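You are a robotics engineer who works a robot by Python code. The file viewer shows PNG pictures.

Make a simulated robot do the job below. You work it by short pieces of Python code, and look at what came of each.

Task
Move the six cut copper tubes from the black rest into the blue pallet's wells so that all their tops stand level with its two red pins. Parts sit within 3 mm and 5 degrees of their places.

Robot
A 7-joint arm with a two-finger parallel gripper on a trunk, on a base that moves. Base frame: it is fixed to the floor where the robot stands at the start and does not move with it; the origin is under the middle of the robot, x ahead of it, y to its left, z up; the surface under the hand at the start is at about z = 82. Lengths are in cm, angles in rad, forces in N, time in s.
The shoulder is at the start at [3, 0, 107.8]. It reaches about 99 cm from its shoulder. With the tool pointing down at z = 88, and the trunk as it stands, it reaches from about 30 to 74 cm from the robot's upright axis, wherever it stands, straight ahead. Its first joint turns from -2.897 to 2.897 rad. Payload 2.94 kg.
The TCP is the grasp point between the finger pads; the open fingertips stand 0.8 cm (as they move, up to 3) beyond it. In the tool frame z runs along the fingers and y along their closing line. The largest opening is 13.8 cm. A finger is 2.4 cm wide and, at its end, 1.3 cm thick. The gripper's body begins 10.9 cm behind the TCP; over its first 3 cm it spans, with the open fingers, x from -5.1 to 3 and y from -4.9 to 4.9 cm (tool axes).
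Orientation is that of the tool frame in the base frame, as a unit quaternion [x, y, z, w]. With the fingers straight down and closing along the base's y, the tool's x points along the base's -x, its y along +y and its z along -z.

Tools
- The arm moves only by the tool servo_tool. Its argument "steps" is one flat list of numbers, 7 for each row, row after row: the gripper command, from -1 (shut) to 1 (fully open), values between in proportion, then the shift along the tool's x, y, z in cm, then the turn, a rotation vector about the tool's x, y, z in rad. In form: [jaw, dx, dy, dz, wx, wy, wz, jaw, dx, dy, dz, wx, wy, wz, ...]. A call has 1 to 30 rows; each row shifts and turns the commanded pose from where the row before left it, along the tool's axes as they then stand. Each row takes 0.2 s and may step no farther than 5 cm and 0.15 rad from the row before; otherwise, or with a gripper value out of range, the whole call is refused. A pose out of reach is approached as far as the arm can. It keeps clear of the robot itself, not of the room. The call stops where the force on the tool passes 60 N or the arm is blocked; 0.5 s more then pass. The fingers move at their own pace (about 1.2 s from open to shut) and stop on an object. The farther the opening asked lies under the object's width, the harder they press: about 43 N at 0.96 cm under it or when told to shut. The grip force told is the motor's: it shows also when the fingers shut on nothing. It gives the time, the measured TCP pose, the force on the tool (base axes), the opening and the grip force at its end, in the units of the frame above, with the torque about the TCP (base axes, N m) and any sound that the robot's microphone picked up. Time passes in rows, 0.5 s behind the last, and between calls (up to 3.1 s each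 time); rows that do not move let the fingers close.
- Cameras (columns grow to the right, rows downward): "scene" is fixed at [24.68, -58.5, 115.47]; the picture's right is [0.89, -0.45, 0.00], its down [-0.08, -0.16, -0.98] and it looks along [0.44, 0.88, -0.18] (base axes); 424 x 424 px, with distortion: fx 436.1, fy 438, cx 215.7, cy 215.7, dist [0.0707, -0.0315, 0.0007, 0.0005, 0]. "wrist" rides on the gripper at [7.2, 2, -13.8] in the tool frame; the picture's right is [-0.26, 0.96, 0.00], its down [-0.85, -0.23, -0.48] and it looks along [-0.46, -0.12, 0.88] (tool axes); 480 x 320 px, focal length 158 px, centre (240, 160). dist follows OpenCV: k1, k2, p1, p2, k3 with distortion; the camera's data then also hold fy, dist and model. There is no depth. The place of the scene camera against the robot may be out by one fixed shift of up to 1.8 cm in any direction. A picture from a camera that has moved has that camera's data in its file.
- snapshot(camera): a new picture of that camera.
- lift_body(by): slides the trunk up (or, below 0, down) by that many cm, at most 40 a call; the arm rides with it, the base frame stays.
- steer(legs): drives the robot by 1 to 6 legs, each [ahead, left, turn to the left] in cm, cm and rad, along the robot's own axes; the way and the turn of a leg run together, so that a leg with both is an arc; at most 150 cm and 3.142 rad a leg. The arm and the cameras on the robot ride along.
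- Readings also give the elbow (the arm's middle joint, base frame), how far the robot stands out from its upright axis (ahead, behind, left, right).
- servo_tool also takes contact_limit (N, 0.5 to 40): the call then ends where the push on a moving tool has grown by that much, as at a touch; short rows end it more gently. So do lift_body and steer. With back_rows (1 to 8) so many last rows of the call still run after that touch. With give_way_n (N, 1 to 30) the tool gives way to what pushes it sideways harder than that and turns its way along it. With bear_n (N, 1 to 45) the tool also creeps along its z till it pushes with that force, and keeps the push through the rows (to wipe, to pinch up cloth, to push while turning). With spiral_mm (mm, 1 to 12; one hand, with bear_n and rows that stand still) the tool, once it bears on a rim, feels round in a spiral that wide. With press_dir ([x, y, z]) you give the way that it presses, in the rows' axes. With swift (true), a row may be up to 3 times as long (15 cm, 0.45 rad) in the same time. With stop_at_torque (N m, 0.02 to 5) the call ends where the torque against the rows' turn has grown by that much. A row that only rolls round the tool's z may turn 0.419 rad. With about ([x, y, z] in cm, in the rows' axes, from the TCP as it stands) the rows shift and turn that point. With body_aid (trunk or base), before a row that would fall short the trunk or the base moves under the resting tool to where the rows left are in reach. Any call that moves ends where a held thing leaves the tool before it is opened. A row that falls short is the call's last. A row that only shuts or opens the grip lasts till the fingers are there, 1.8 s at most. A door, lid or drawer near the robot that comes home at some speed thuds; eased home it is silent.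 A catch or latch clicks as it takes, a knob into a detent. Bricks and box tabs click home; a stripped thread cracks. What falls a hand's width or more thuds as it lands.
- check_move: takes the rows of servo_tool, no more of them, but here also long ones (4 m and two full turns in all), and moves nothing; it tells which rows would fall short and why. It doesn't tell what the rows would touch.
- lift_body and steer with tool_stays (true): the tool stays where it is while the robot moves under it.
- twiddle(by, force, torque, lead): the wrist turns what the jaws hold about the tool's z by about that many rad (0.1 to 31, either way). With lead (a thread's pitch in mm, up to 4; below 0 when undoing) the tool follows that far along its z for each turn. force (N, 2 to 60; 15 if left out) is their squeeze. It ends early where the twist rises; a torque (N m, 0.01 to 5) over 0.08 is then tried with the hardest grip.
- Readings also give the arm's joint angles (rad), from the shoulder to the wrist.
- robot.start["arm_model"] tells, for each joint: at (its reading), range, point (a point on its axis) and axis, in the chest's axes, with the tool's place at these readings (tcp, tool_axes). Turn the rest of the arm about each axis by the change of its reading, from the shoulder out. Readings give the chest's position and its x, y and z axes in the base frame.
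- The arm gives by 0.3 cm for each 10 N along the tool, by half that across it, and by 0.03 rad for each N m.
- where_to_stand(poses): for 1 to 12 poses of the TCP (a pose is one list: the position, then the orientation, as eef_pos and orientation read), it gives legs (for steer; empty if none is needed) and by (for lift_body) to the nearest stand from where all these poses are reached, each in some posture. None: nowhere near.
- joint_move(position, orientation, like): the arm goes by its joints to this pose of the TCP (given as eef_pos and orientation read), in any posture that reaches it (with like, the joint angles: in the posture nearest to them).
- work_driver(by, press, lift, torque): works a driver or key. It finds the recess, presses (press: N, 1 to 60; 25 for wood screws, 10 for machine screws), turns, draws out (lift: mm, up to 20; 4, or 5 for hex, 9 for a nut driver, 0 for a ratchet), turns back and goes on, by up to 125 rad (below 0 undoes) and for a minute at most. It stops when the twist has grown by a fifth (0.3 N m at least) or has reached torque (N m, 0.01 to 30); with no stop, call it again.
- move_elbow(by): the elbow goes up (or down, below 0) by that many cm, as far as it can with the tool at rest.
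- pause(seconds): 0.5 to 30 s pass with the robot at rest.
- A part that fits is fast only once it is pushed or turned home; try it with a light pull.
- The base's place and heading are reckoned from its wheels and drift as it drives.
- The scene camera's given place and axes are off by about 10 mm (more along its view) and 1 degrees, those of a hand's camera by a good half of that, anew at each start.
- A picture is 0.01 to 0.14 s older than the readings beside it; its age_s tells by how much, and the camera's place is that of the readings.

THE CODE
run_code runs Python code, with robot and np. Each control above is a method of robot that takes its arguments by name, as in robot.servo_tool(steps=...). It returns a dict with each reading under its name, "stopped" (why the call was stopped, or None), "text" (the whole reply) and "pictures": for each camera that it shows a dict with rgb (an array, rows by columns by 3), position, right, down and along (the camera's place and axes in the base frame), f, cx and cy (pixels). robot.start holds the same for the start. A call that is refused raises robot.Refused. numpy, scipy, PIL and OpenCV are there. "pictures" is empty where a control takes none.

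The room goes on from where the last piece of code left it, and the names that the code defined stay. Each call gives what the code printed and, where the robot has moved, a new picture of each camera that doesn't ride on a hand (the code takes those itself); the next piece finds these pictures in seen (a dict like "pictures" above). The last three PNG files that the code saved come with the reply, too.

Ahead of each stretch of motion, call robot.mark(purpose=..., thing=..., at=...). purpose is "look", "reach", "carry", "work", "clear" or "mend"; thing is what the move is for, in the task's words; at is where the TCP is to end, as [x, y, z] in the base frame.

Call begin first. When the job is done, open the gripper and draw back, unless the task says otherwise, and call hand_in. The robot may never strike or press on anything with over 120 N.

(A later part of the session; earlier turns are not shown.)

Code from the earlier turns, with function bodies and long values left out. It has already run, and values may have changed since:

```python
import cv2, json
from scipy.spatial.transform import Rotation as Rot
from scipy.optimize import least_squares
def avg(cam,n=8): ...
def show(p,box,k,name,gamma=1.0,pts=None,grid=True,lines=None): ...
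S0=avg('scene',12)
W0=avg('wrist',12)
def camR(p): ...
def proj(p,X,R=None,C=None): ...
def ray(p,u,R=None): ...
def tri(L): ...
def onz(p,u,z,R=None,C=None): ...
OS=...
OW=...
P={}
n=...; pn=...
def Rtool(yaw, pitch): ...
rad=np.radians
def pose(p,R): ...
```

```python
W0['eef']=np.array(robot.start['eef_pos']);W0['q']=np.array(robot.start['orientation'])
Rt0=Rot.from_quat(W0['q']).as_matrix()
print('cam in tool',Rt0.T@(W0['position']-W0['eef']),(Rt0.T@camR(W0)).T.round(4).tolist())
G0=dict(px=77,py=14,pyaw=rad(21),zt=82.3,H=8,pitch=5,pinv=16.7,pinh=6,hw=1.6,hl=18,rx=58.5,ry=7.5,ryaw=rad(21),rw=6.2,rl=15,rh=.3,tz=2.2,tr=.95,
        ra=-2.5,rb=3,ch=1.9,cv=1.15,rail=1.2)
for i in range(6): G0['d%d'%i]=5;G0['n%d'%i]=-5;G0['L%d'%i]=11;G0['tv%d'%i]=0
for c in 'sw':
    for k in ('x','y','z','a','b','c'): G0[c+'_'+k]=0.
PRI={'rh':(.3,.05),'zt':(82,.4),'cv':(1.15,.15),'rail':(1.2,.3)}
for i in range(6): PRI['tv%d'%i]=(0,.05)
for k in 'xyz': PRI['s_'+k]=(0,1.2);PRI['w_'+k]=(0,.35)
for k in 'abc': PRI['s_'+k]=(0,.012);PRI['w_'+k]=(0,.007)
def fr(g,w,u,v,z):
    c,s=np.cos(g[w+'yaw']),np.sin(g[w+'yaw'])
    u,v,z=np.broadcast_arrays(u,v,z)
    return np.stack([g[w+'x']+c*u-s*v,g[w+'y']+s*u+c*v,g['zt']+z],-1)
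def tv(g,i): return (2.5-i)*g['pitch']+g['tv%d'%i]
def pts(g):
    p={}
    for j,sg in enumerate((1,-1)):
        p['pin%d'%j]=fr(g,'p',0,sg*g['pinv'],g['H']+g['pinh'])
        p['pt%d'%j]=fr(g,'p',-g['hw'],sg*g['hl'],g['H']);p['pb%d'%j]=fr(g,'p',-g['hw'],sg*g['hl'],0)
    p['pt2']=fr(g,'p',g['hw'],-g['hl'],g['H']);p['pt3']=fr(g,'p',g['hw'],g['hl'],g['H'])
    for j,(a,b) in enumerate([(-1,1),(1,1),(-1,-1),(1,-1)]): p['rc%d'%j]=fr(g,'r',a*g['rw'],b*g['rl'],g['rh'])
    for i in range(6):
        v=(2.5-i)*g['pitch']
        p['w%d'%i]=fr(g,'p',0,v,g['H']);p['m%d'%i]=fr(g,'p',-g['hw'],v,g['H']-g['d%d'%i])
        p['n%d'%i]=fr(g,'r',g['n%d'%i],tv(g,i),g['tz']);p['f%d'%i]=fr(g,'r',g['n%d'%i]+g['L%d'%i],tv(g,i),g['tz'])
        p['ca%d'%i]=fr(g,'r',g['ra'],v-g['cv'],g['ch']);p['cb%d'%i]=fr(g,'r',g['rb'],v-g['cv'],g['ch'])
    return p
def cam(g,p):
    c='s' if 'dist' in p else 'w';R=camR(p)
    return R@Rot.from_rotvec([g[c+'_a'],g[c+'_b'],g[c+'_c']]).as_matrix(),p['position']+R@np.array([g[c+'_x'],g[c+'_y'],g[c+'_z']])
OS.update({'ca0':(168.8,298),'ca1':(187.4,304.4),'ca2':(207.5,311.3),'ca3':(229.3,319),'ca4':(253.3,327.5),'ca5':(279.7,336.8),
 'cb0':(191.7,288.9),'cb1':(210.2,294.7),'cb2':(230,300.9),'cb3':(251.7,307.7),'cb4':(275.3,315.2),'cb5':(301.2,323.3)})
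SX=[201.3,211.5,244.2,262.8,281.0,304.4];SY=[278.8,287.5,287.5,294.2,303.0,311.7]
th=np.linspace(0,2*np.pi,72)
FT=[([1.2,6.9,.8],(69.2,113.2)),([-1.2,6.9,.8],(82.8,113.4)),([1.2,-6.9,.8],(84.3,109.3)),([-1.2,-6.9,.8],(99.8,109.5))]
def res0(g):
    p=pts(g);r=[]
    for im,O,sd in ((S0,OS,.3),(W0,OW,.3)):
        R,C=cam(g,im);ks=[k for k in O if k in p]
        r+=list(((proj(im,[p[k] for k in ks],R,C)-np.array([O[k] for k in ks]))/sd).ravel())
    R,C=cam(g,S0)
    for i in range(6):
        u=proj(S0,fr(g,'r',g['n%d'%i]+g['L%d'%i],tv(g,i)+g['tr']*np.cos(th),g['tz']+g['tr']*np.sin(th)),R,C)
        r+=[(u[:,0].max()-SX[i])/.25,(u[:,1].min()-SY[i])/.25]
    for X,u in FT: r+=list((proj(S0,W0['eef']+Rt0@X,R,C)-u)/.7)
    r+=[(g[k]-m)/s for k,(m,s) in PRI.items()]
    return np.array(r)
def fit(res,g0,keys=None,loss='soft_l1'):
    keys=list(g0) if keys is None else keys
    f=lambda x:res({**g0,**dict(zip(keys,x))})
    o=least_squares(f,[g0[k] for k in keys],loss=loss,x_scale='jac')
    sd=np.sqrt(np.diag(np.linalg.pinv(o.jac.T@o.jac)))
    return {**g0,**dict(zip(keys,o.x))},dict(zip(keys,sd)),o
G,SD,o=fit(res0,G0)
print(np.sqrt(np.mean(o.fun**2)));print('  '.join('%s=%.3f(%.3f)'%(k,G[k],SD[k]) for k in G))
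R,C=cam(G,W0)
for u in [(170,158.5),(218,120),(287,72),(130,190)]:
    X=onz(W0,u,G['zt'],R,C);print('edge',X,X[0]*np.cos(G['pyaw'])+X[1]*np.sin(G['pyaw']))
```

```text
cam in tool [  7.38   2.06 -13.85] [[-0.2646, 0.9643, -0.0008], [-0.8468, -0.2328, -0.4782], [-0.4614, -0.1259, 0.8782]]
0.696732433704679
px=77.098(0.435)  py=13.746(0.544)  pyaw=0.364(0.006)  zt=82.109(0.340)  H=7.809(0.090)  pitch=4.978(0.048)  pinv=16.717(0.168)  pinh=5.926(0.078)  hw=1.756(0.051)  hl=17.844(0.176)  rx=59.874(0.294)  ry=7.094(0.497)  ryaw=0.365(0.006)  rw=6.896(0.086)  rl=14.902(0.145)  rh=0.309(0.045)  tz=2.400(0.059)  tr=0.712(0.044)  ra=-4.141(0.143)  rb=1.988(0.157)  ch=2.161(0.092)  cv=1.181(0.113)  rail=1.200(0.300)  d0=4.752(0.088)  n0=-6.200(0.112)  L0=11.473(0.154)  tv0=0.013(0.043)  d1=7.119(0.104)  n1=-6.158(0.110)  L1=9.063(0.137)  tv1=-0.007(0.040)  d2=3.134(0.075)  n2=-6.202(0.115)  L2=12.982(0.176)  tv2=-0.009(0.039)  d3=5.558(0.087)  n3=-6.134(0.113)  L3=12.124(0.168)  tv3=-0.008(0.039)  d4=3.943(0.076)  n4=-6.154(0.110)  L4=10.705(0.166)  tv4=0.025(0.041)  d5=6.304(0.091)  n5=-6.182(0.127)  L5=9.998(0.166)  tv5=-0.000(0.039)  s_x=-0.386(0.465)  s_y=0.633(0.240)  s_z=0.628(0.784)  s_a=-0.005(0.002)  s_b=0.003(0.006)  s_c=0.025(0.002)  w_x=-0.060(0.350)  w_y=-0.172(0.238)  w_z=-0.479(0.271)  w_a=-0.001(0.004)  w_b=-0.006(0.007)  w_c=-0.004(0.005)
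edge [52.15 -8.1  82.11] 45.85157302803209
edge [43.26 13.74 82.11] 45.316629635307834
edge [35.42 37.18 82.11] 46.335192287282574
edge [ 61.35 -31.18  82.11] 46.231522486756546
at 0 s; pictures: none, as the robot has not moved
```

```python
from scipy.spatial.transform import Slerp
def rows_from(p0,R0,poses):
    rows=[];p,R=np.array(p0,float),R0
    for j,p1,R1 in poses:
        rows+=[float(j)]+list(map(float,R.T@(np.array(p1)-p)))+list(map(float,Rot.from_matrix(R.T@R1).as_rotvec()))
        p,R=np.array(p1,float),R1
    return rows
def test(du,dv,a,vt,vw,gu=63.6,Lb=11.3):
    # robot facing the bench, advanced du, lateral offset dv from the pallet's middle
    Rp=Rtool(0,rad(-a));Rq=Rtool(0,rad(90-a))
    g=np.array([gu-du,vt-dv,84.5])-1.8*Rp[:,2]
    h=np.array([76.9-du,vw-dv,90+Lb+1])-1.8*Rq[:,2]
    e=h.copy();e[2]=94.5
    back=e-5*Rq[:,2]+[0,0,3]
    L=[(0,g+[0,0,8],Rp),(0,g,Rp),(0,g+[0,0,5],Rp),(0,h,Rq),(0,e,Rq),(0,back,Rq),(0,g+[0,0,8],Rp),(0,g,Rp)]
    return robot.check_move(steps=rows_from(W0['eef'],Rt0,L))
r=test(10,0,15,2.5,7.5);print({k:v for k,v in r.items() if k!='pictures'})
for du in (0,5,10):
  for dv in (0,14.6):
    for vt,vw in ((12.5,-2.5),(-2.5,-12.5),(-7.5,12.5),(-12.5,-7.5)):
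        print(du,dv,vt,vw,test(du,dv,15,vt,vw)['text'][:300].replace('\n',' | '))
```

```text
{'stopped': None, 'text': 'every row is in reach', 'every row is in reach': ''}
0 0 12.5 -2.5 every row is in reach
0 0 -2.5 -12.5 every row is in reach
0 0 -7.5 12.5 every row is in reach
0 0 -12.5 -7.5 every row is in reach
0 14.6 12.5 -2.5 every row is in reach
0 14.6 -2.5 -12.5 every row is in reach
0 14.6 -7.5 12.5 would fall short: row 1, 2, 3, 7, 8 (row 1: the arm is stretched; short by 2.0 cm and 0.017 rad; the last pose is in reach with the trunk moved by 5.0 cm; with body_aid the robot looks for a place from which the rows are in reach)
0 14.6 -12.5 -7.5 would fall short: row 1, 2, 3, 7, 8 (row 1: the arm is stretched; short by 4.6 cm and 0.017 rad; no clear posture reaches the last pose from here; it does with the base 10.0 cm ahead and 0.0 to the left; it does with the tool turned by [0.0, -0.524, 0.0] rad about the base axes; with body_aid the ro
5 0 12.5 -2.5 every row is in reach
5 0 -2.5 -12.5 every row is in reach
5 0 -7.5 12.5 every row is in reach
5 0 -12.5 -7.5 every row is in reach
5 14.6 12.5 -2.5 every row is in reach
5 14.6 -2.5 -12.5 every row is in reach
5 14.6 -7.5 12.5 every row is in reach
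5 14.6 -12.5 -7.5 every row is in reach
10 0 12.5 -2.5 every row is in reach
10 0 -2.5 -12.5 every row is in reach
10 0 -7.5 12.5 every row is in reach
10 0 -12.5 -7.5 every row is in reach
10 14.6 12.5 -2.5 every row is in reach
10 14.6 -2.5 -12.5 every row is in reach
10 14.6 -7.5 12.5 every row is in reach
10 14.6 -12.5 -7.5 every row is in reach
at 0 s; pictures: scene
```

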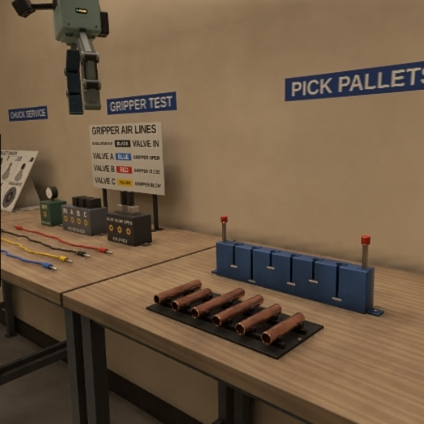

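```python
R,C=cam(G,W0)
yaw=G['pyaw'];U=np.array([np.cos(yaw),np.sin(yaw),0]);V=np.array([-np.sin(yaw),np.cos(yaw),0]);Z=np.array([0,0,1.])
for n,u,z in [('wheelR',(157,69),8),('wheelRo',(147,62),8),('wheelL',(212,52),8),('wheelLo',(222,45),8),('leg',(258,83),0),('leg',(197,130),0),('leg',(128,183),0),('seam',(286,72),82)]:
    X=onz(W0,u,z,R,C);print(n,X,X@U,X@V)
R,C=cam(G,S0)
for u in [(12,3),(19,15),(25,17),(35,10),(108,33),(107,12)]:
    d=ray(S0,u,R);y=24.4 if u[0]<50 else 21;X=C+d*(y-C[1])/d[1];print(u,Rt0.T@(X-W0['eef']))
for vt,vw in ((12.5,-2.5),(-2.5,-12.5),(-7.5,12.5),(-12.5,-7.5),(2.5,7.5),(7.5,2.5)):
    print(test(8,0,20,vt,vw)['text'][:200])
print(8*U-14*V)
show(S0,(0,0,424,424),3,'a.png',0.5)
```

```text
wheelR [ 14.31 -30.92   8.  ] 2.3677127451637774 -33.98432337213508
wheelRo [  8.82 -35.41   8.  ] -4.36286485687108 -36.22810196576535
wheelL [15.11  9.14  8.  ] 17.377037366759506 3.165862229699682
wheelLo [13.26 16.7   8.  ] 18.34123720835125 10.887769480714343
leg [41.64 35.21  0.  ] 51.44876599104563 18.079086685521474
leg [ 63.89 -23.93   0.  ] 51.188743962195915 -45.102590920318164
leg [  98.51 -116.32    0.  ] 50.652104929662734 -143.76052050494047
seam [35.35 36.93 82.  ] 46.18298201170298 21.926016193991426
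(12, 3) [  9.17   2.02 -15.82]
(19, 15) [  8.35   2.02 -14.16]
(25, 17) [  7.49   2.01 -13.95]
(35, 10) [  5.88   2.01 -15.17]
(108, 33) [ -4.88  -1.41 -11.99]
(107, 12) [ -4.97  -1.41 -15.26]
every row is in reach
every row is in reach
every row is in reach
every row is in reach
every row is in reach
every row is in reach
[ 12.46 -10.24   0.  ]
at 0 s; pictures: scene, a.png
```

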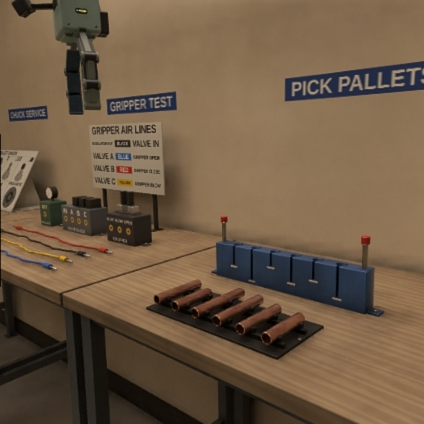

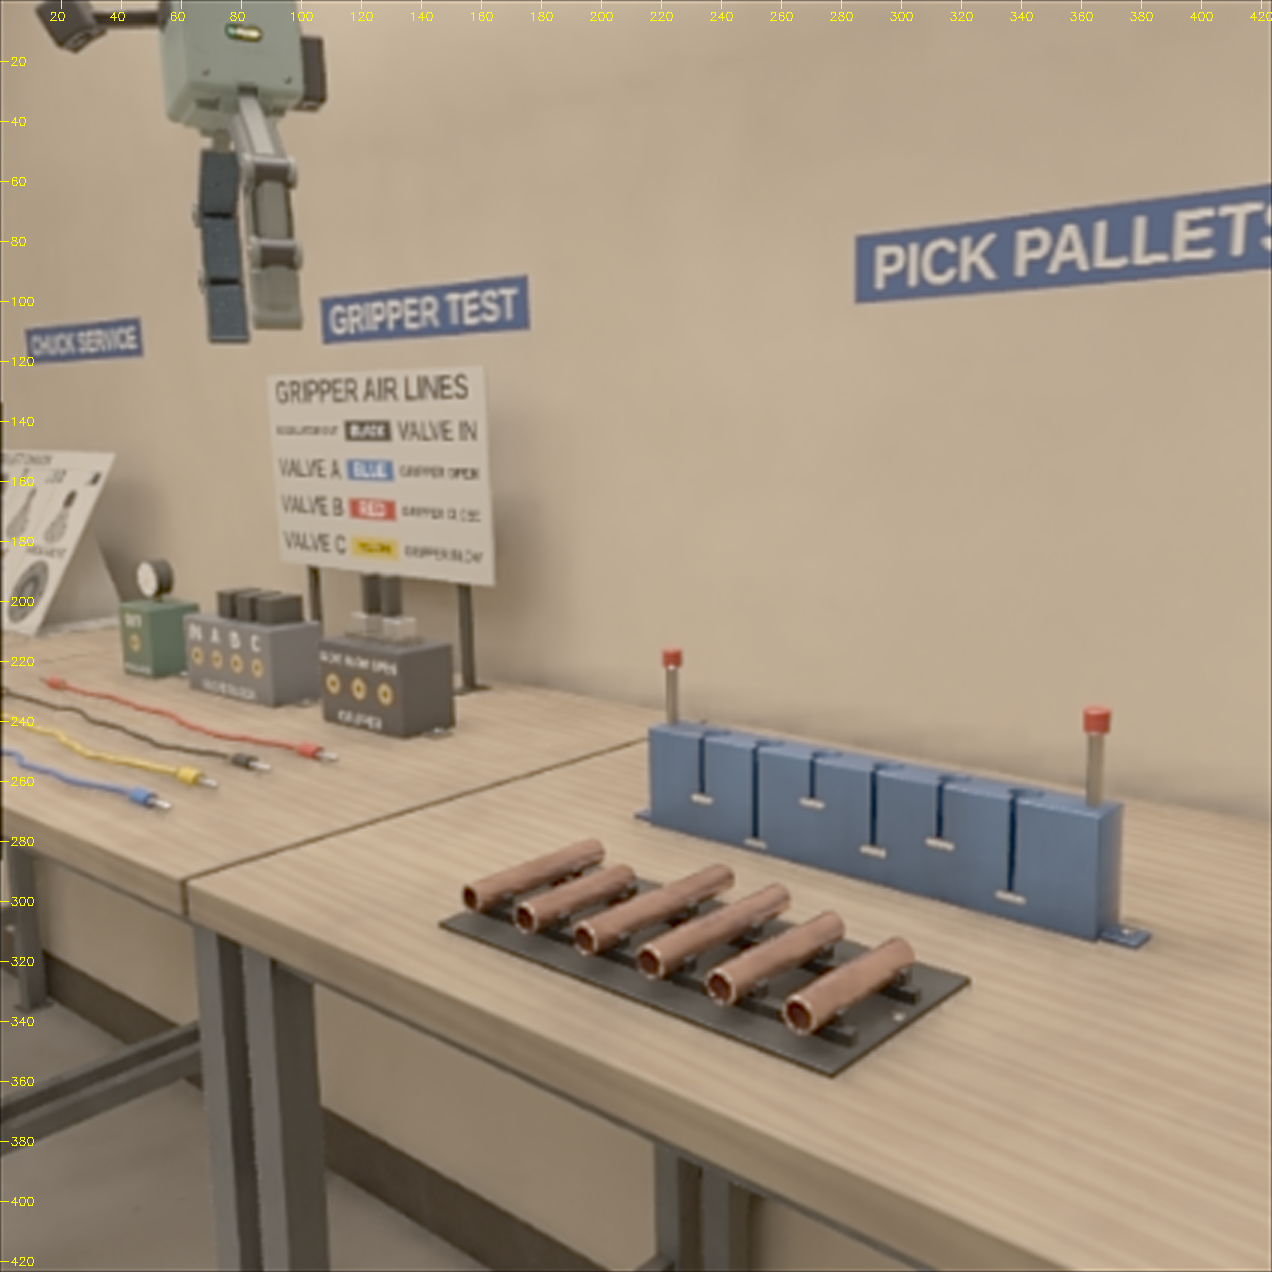

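```python
robot.mark(purpose='reach',thing='copper tubes on the black rest',at=[52.7,12.2,119.5])
last=robot.steer(legs=[[12.5,-10.2,0.0]]);print(last['text'])
def look(n=8):
    w=avg('wrist',n);s=avg('scene',3)
    for p in (w,s): p['eef']=np.array(last['eef_pos']);p['q']=np.array(last['orientation']);p['gw']=last['gripper_width']
    return w,s
W1,S1=look()
Rt=Rot.from_quat(W1['q']).as_matrix()
print('cam in tool',Rt.T@(W1['position']-W1['eef']),(Rt.T@camR(W1)).T.round(4).tolist())
show(W1,(0,0,480,320),3,'a.png',0.8)
show(W1,(170,80,320,210),9,'b.png',0.8)
```

```text
time_s: 1.7
eef_pos: [53.06, 11.93, 119.58]
orientation: [0.0, 1.0, 0.0, -0.001]
force: [0.3, -0.2, 0.1]
moment: [0.01, 0.01, -0.02]
gripper_width: 13.81
gripper_force: 0.1
joint angles: [-0.009, 0.169, 0.628, 1.419, -0.098, 1.585, 0.63]
elbow: [24.72, -8.22, 142.5]
trunk travel left (down, up): [-29.8, 15.5]
robot x, y, heading: [12.86, -10.18, 0.001]
stands out: [45.3, 28.3, 31.7, 28.3]
chest position: [12.83, -10.25, 107.84]
chest axes: [[1.0, -0.0023, 0.0001], [0.0023, 1.0, 0.0], [-0.0001, 0.0, 1.0]]
cam in tool [  7.16   2.02 -13.89] [[-0.2636, 0.9646, -0.003], [-0.8474, -0.233, -0.4772], [-0.461, -0.1232, 0.8788]]
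at 2 s; pictures: scene, a.png, b.png
```

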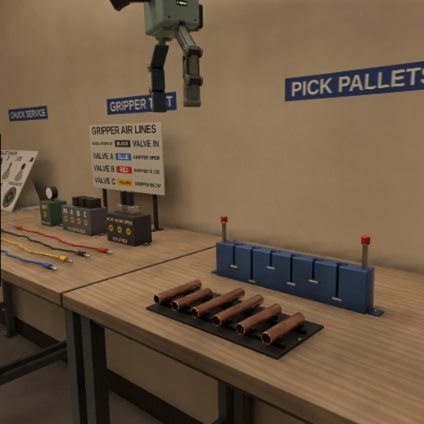

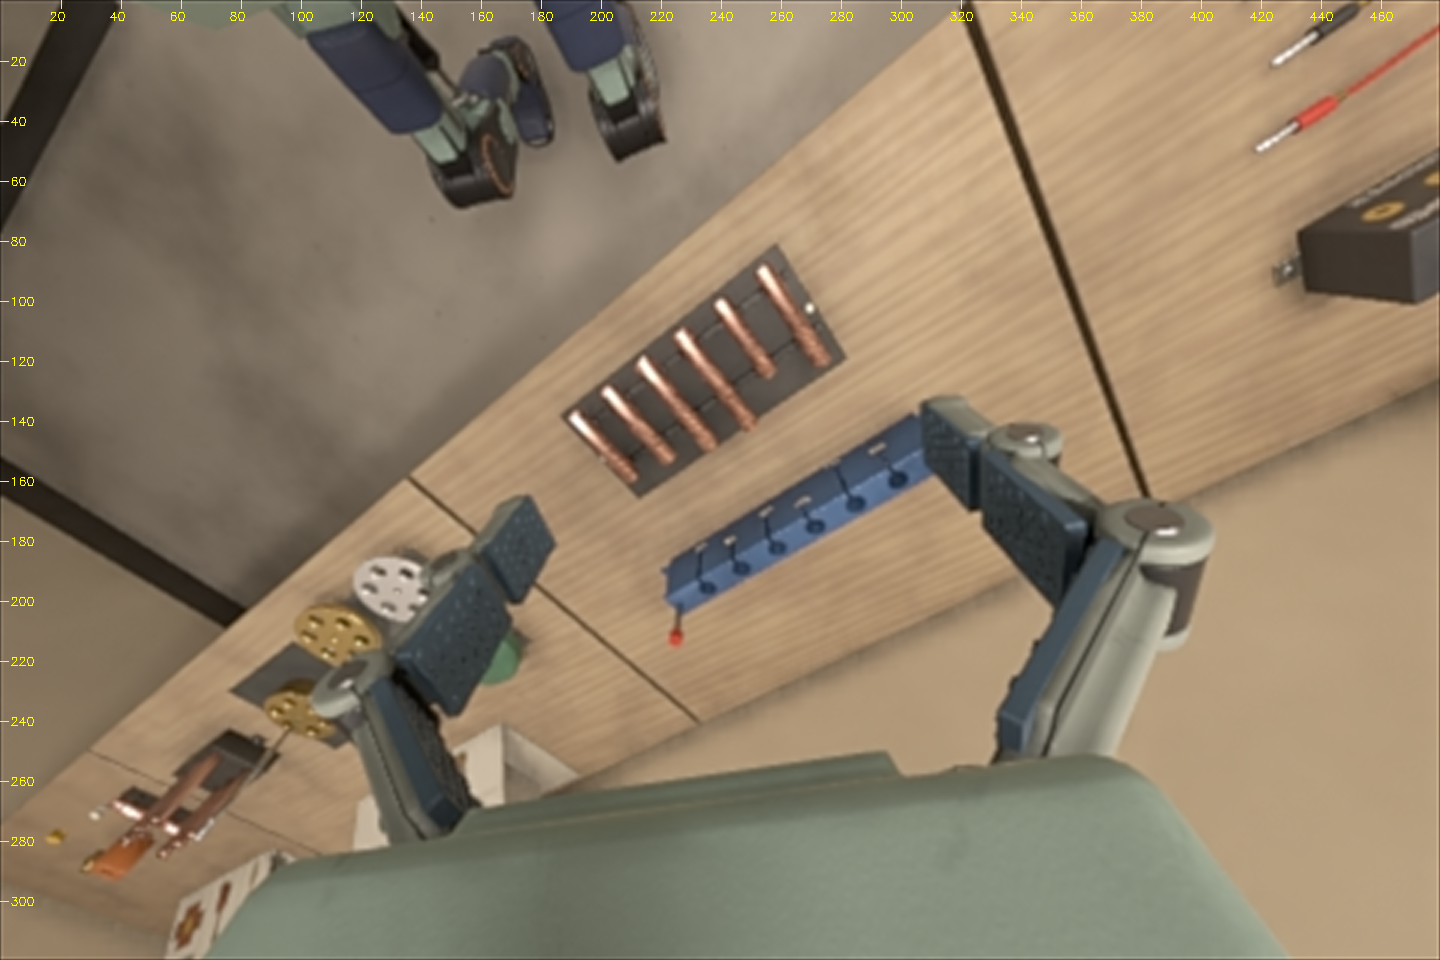

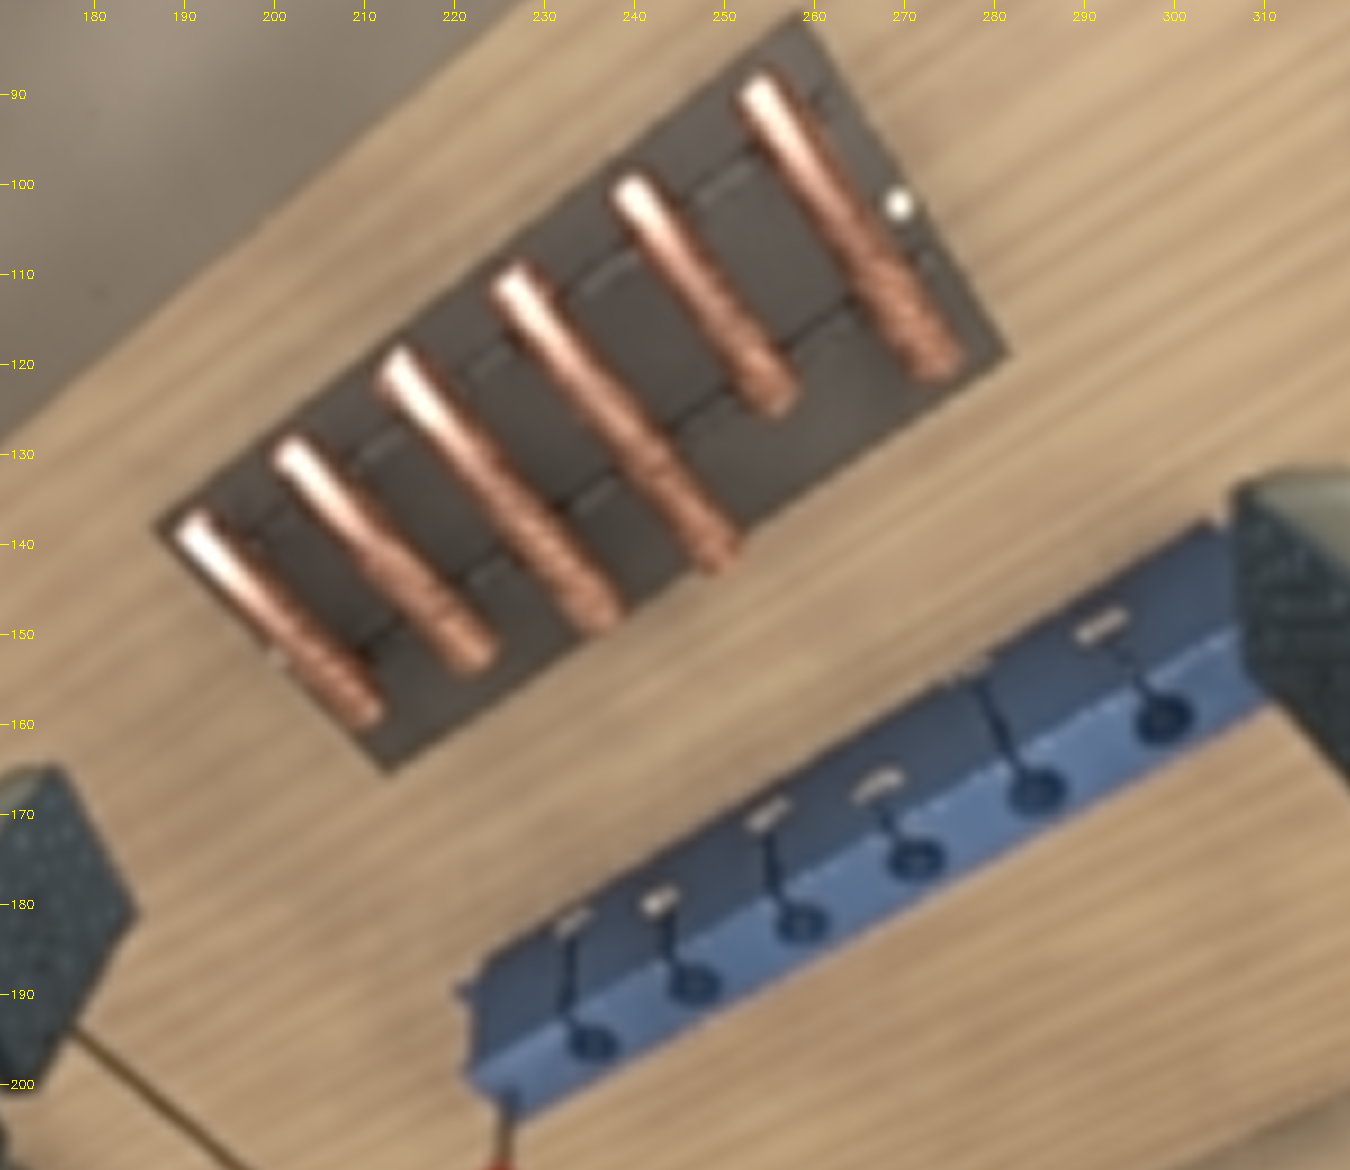

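```python
def cur(): return np.array(last['eef_pos']),Rot.from_quat(last['orientation']).as_matrix()
def jaw(w): return float(np.clip(w/13.8*2-1,-1,1))
def sample(fn,vmax=3.6,wmax=0.135,ramp_in=3,ramp_out=3):
    # fn(s)->(jaw,p,R), s in 0..1 ; returns timed poses with eased ends
    ss=np.linspace(0,1,400);P_=[fn(s) for s in ss]
    d=[max(np.linalg.norm(b[1]-a[1])/vmax,Rot.from_matrix(a[2].T@b[2]).magnitude()/wmax,1e-9) for a,b in zip(P_[:-1],P_[1:])]
    c=np.r_[0,np.cumsum(d)];T=c[-1];n=1
    while True:
        v=np.array([min(1,(k+1)/(ramp_in+1),(n-k)/(ramp_out+1)) for k in range(n)])
        if v.sum()>=T: break
        n+=1
    return [fn(s) for s in np.interp(np.cumsum(v)/v.sum()*T,c,ss)]
def bez(Ps,s):
    Ps=[np.array(p,float) for p in Ps]
    while len(Ps)>1: Ps=[a*(1-s)+b*s for a,b in zip(Ps[:-1],Ps[1:])]
    return Ps[0]
def sm(s,a,b):
    t=np.clip((s-a)/(b-a),0,1);return t*t*(3-2*t)
def slerp(R0,R1,t): return R0@Rot.from_rotvec(t*Rot.from_matrix(R0.T@R1).as_rotvec()).as_matrix()
LOG=[]
def run(poses,quiet=False,**kw):
    global last,CP,CR
    last=robot.servo_tool(steps=rows_from(CP,CR,poses),**kw)
    CP,CR=np.array(poses[-1][1],float),poses[-1][2]
    p,R=cur();LOG.append((CP.copy(),CR.copy(),{k:v for k,v in last.items() if k!='pictures'}))
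    print('rows',len(poses),'t',last['time_s'],'stopped',last['stopped'],'pos',p,'err',p-CP,'rot err',(Rot.from_matrix(R@CR.T).as_rotvec()*1000).round(0),'F',last['force'],'M',last['moment'],'w',last['gripper_width'],last['gripper_force'],'\n  q',last['joint angles'],'elbow',last['elbow'],'chest',last['chest position'])
    ex={k:v for k,v in last.items() if k not in robot.start and k not in('pictures','text')}
    if ex: print('  ',ex)
    if last['stopped']: CP,CR=p,R
    return last
CP,CR=cur()
A=rad(20)
Rp=Rtool(G['ryaw'],-A)
g=fr(G,'r',G['n2']+11.3,tv(G,2),G['tz']);tg=g-2.2*Rp[:,2];hv=tg+5*Z
p0,R0=CP.copy(),CR.copy()
poses=sample(lambda s:(jaw(3.8),bez([p0,hv+10*Z,hv],s),slerp(R0,Rp,sm(s,0,.85))))
print(robot.check_move(steps=rows_from(CP,CR,poses))['text'])
robot.mark(purpose='reach',thing='longest copper tube',at=[float(x) for x in tg])
run(poses)
W2,S2=look()
show(W2,(0,0,480,320),3,'a.png',0.8)
show(S2,(180,190,320,330),9,'b.png',0.6)
```

```text
every row is in reach
rows 12 t 4.5 stopped None pos [64.69 11.41 91.72] err [ 0.23 -0.09  0.14] rot err [-4. -2. -5.] F [0.9, 0.4, 0.0] M [0.03, 0.01, 0.01] w 3.76 0.1 
  q [-0.131, 0.92, 0.548, 1.145, -0.363, 1.529, 0.284] elbow [45.91, -4.87, 127.42] chest [12.88, -10.28, 107.83]
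   {"joints allow a turn about the tool's z of": [3.142, -3.665]}
at 5 s; pictures: scene, a.png, b.png
```

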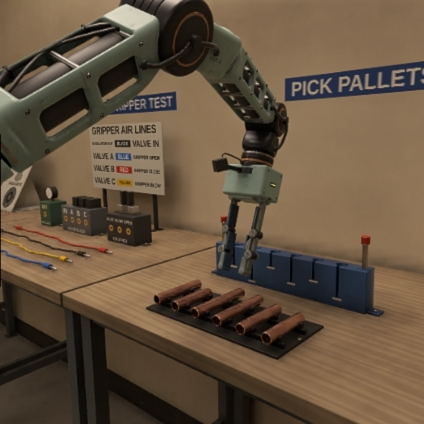

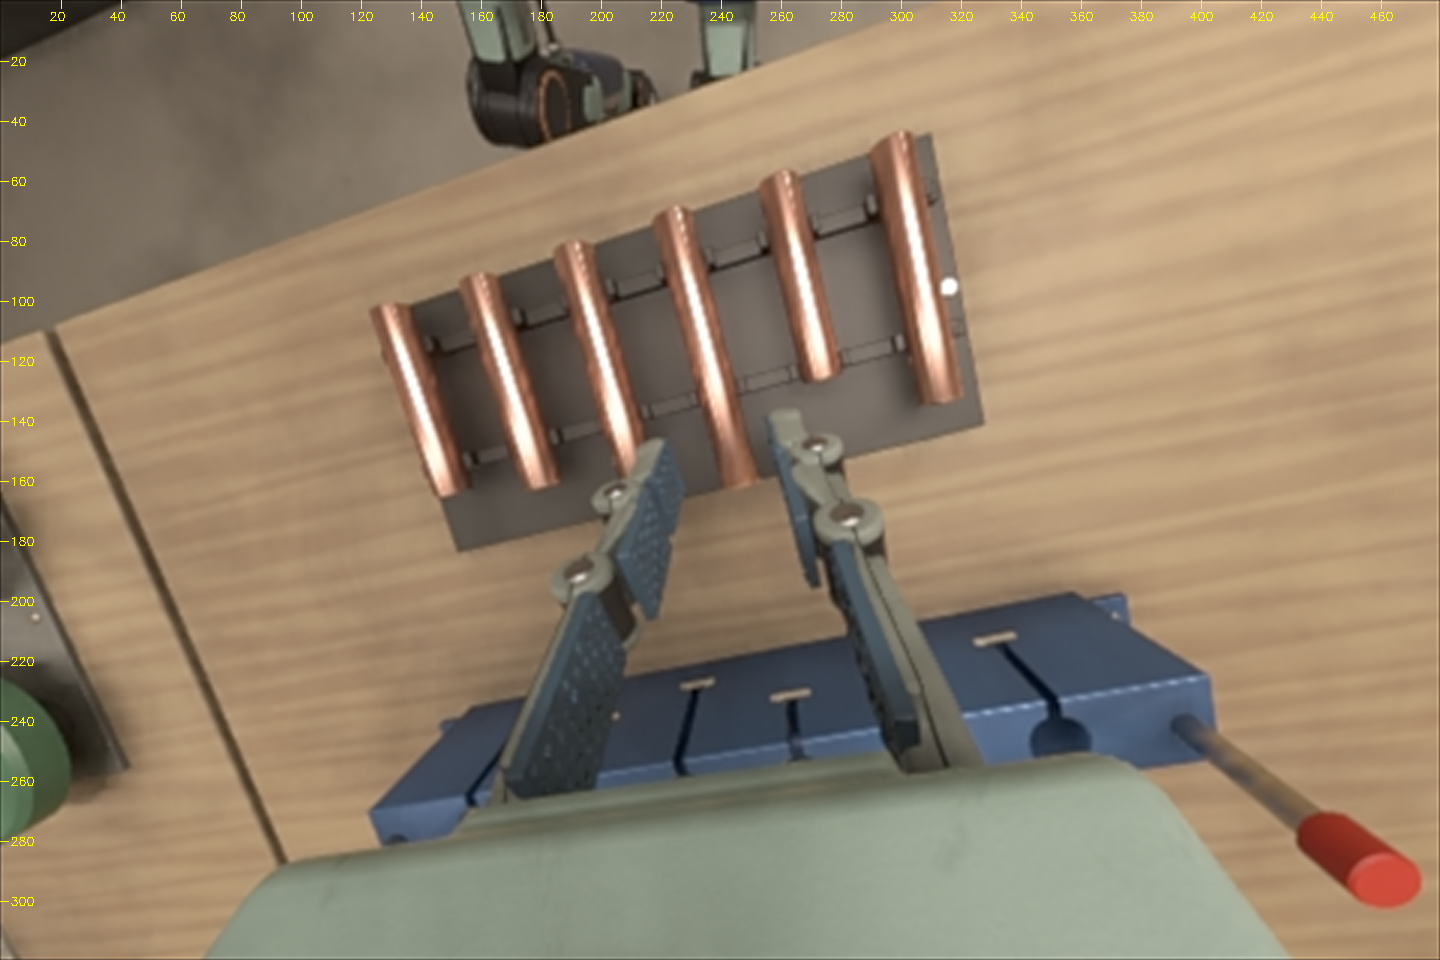

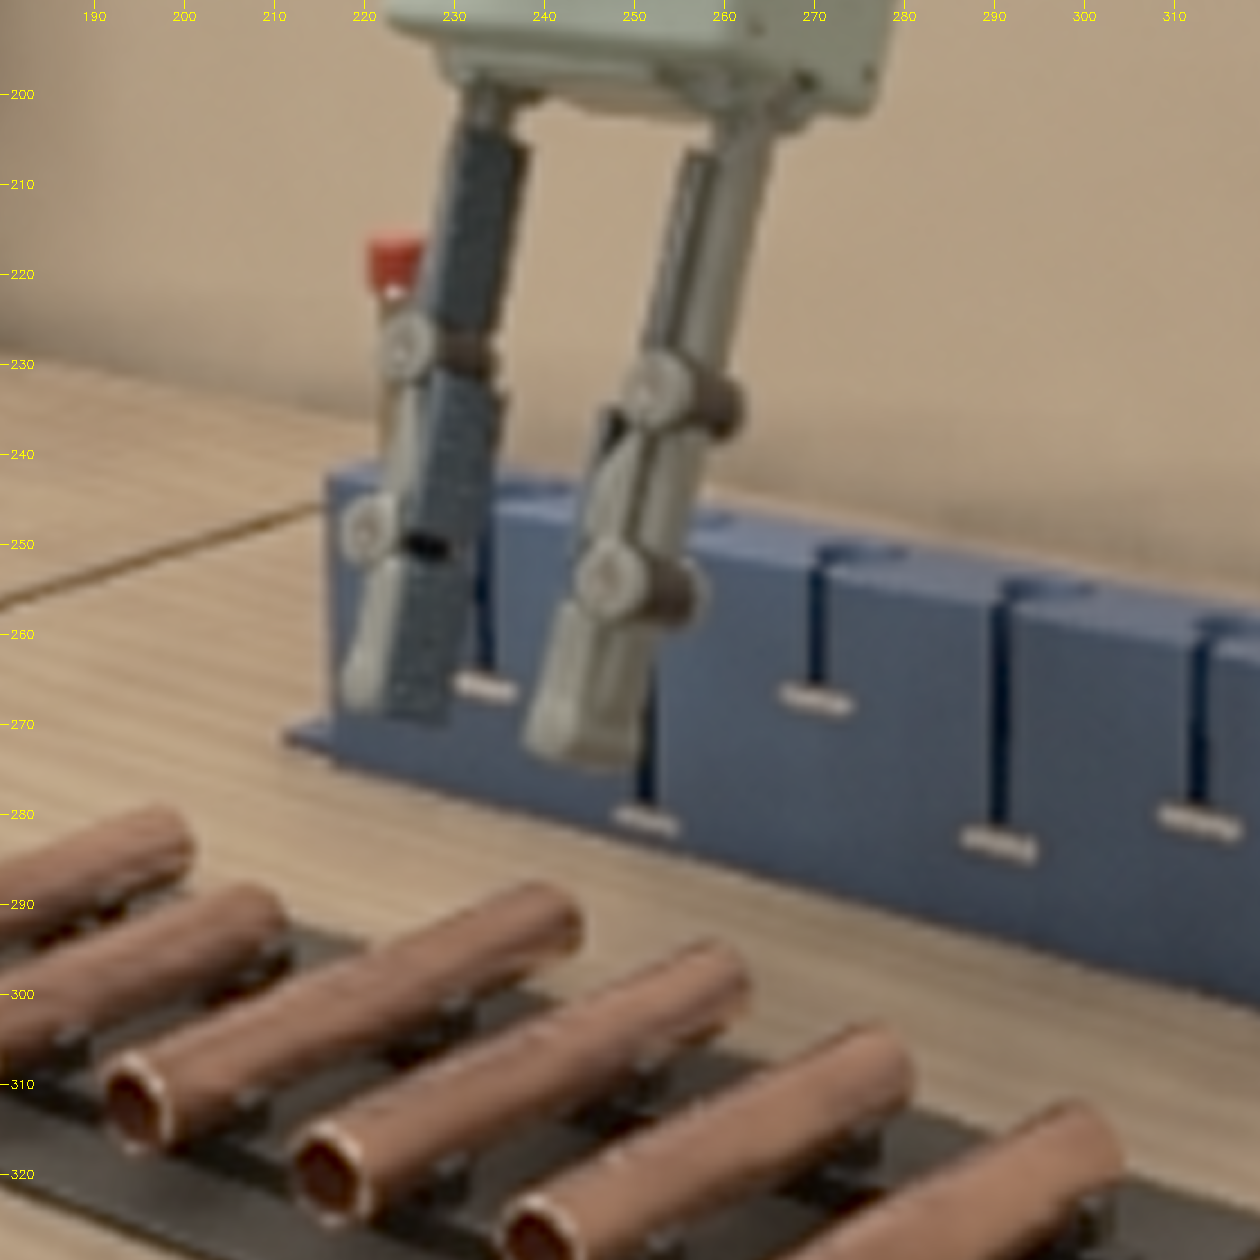

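```python
show(W2,(115,35,340,210),6.5,'a.png',0.7)
show(W2,(215,185,480,310),5.6,'b.png',0.7)
show(S1,(100,0,230,125),9,'c.png',0.6)
```

```text
at 5 s; pictures: a.png, b.png, c.png
```

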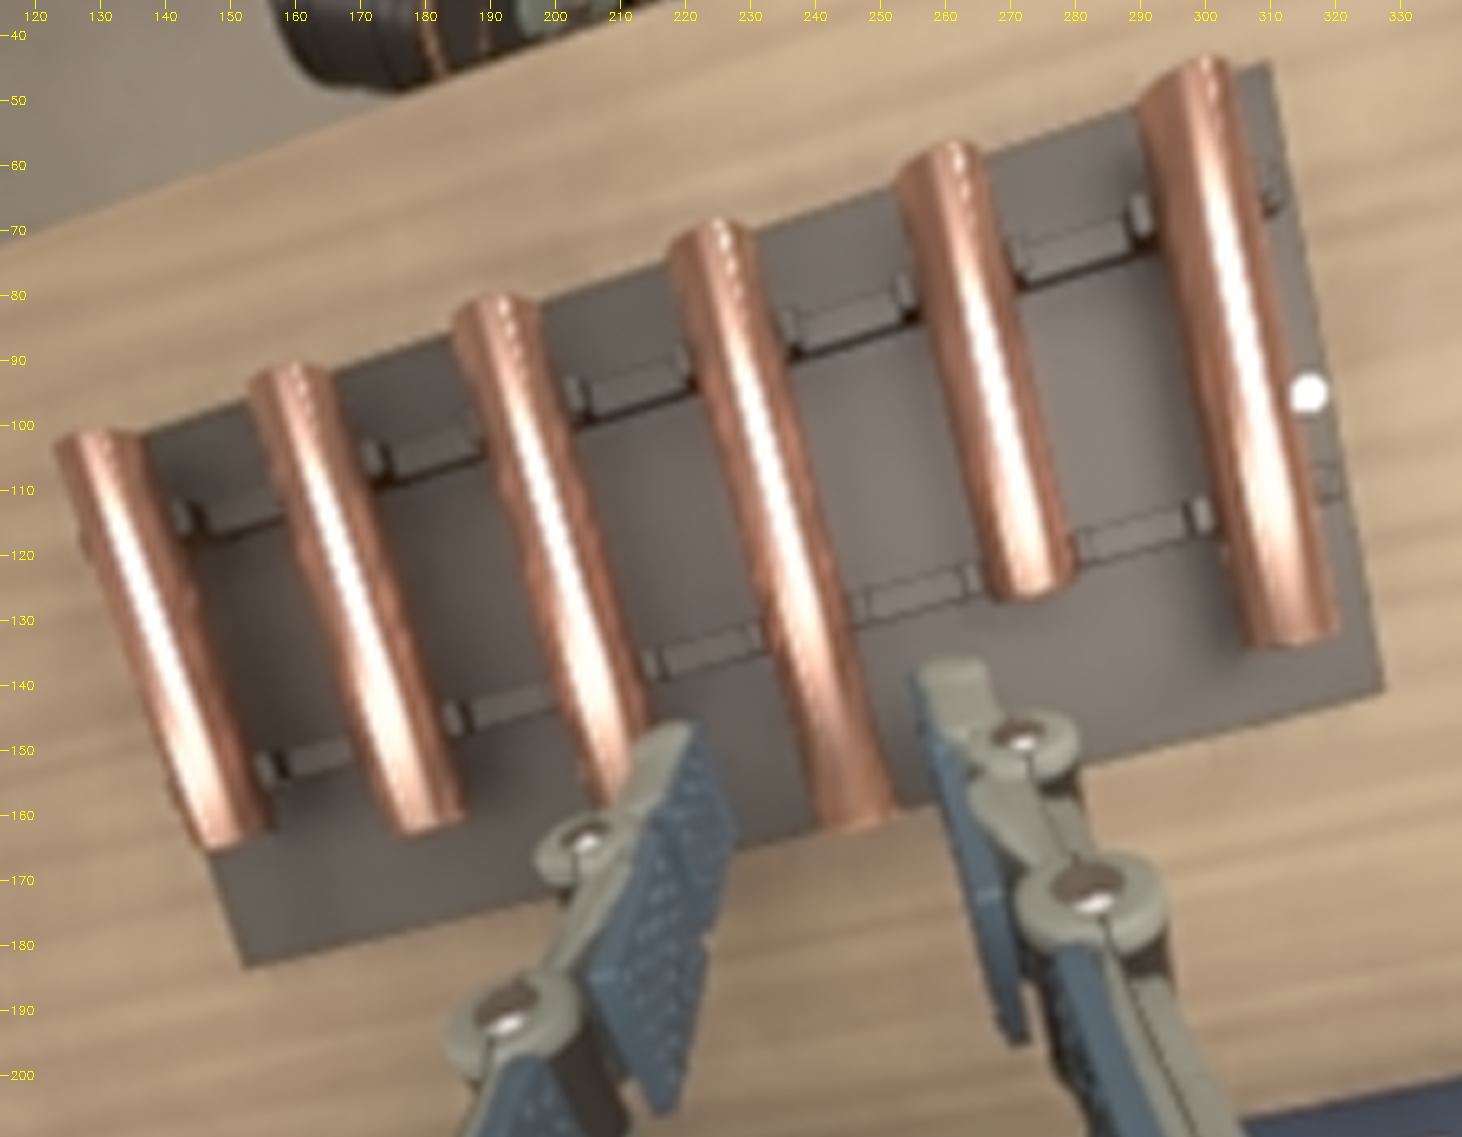

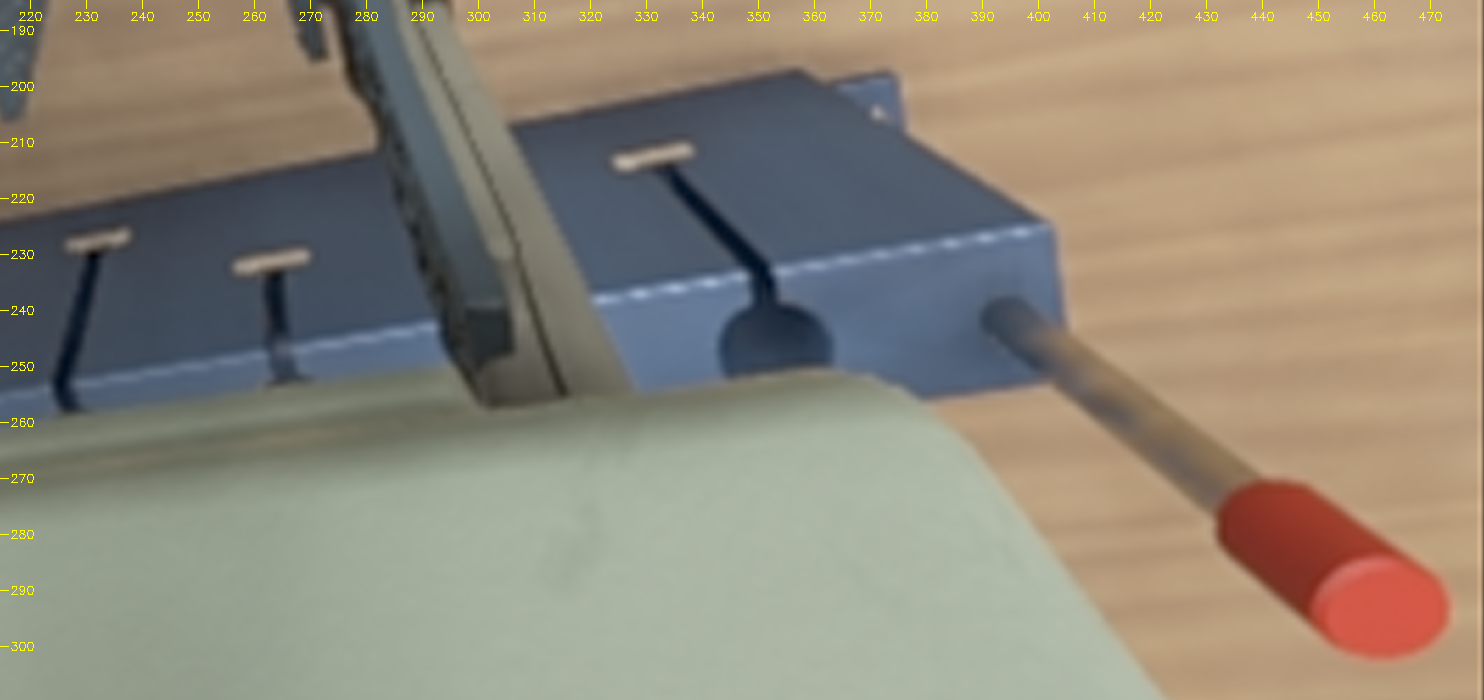

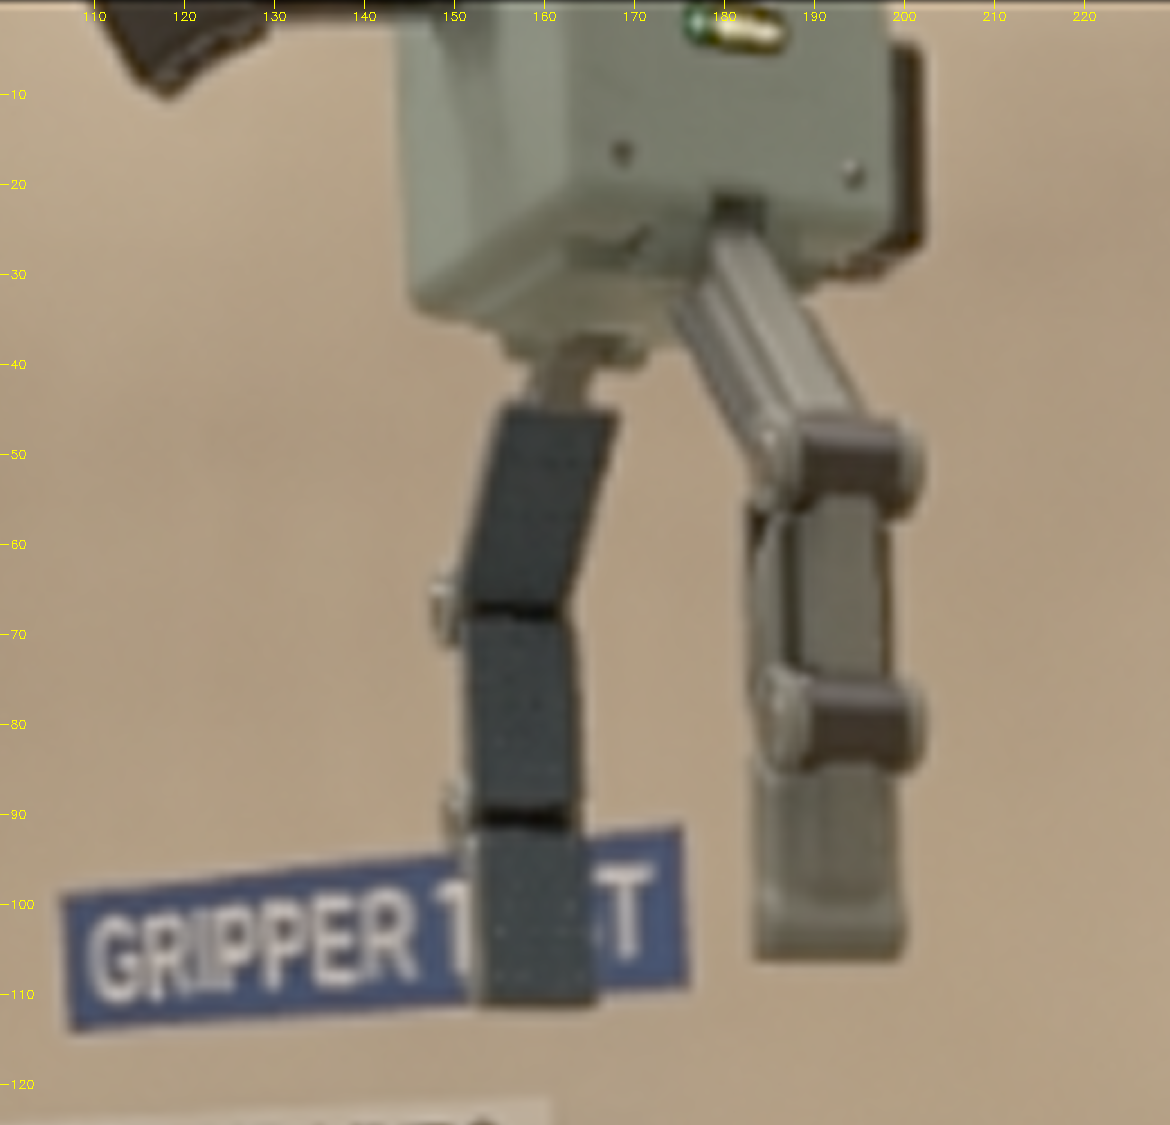

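```python
show(W2,(175,120,305,215),11,'a.png',0.7)
show(W1,(100,155,200,245),11,'b.png',0.6)
show(W1,(295,120,410,210),11,'c.png',0.6)
```

```text
at 5 s; pictures: a.png, b.png, c.png
```

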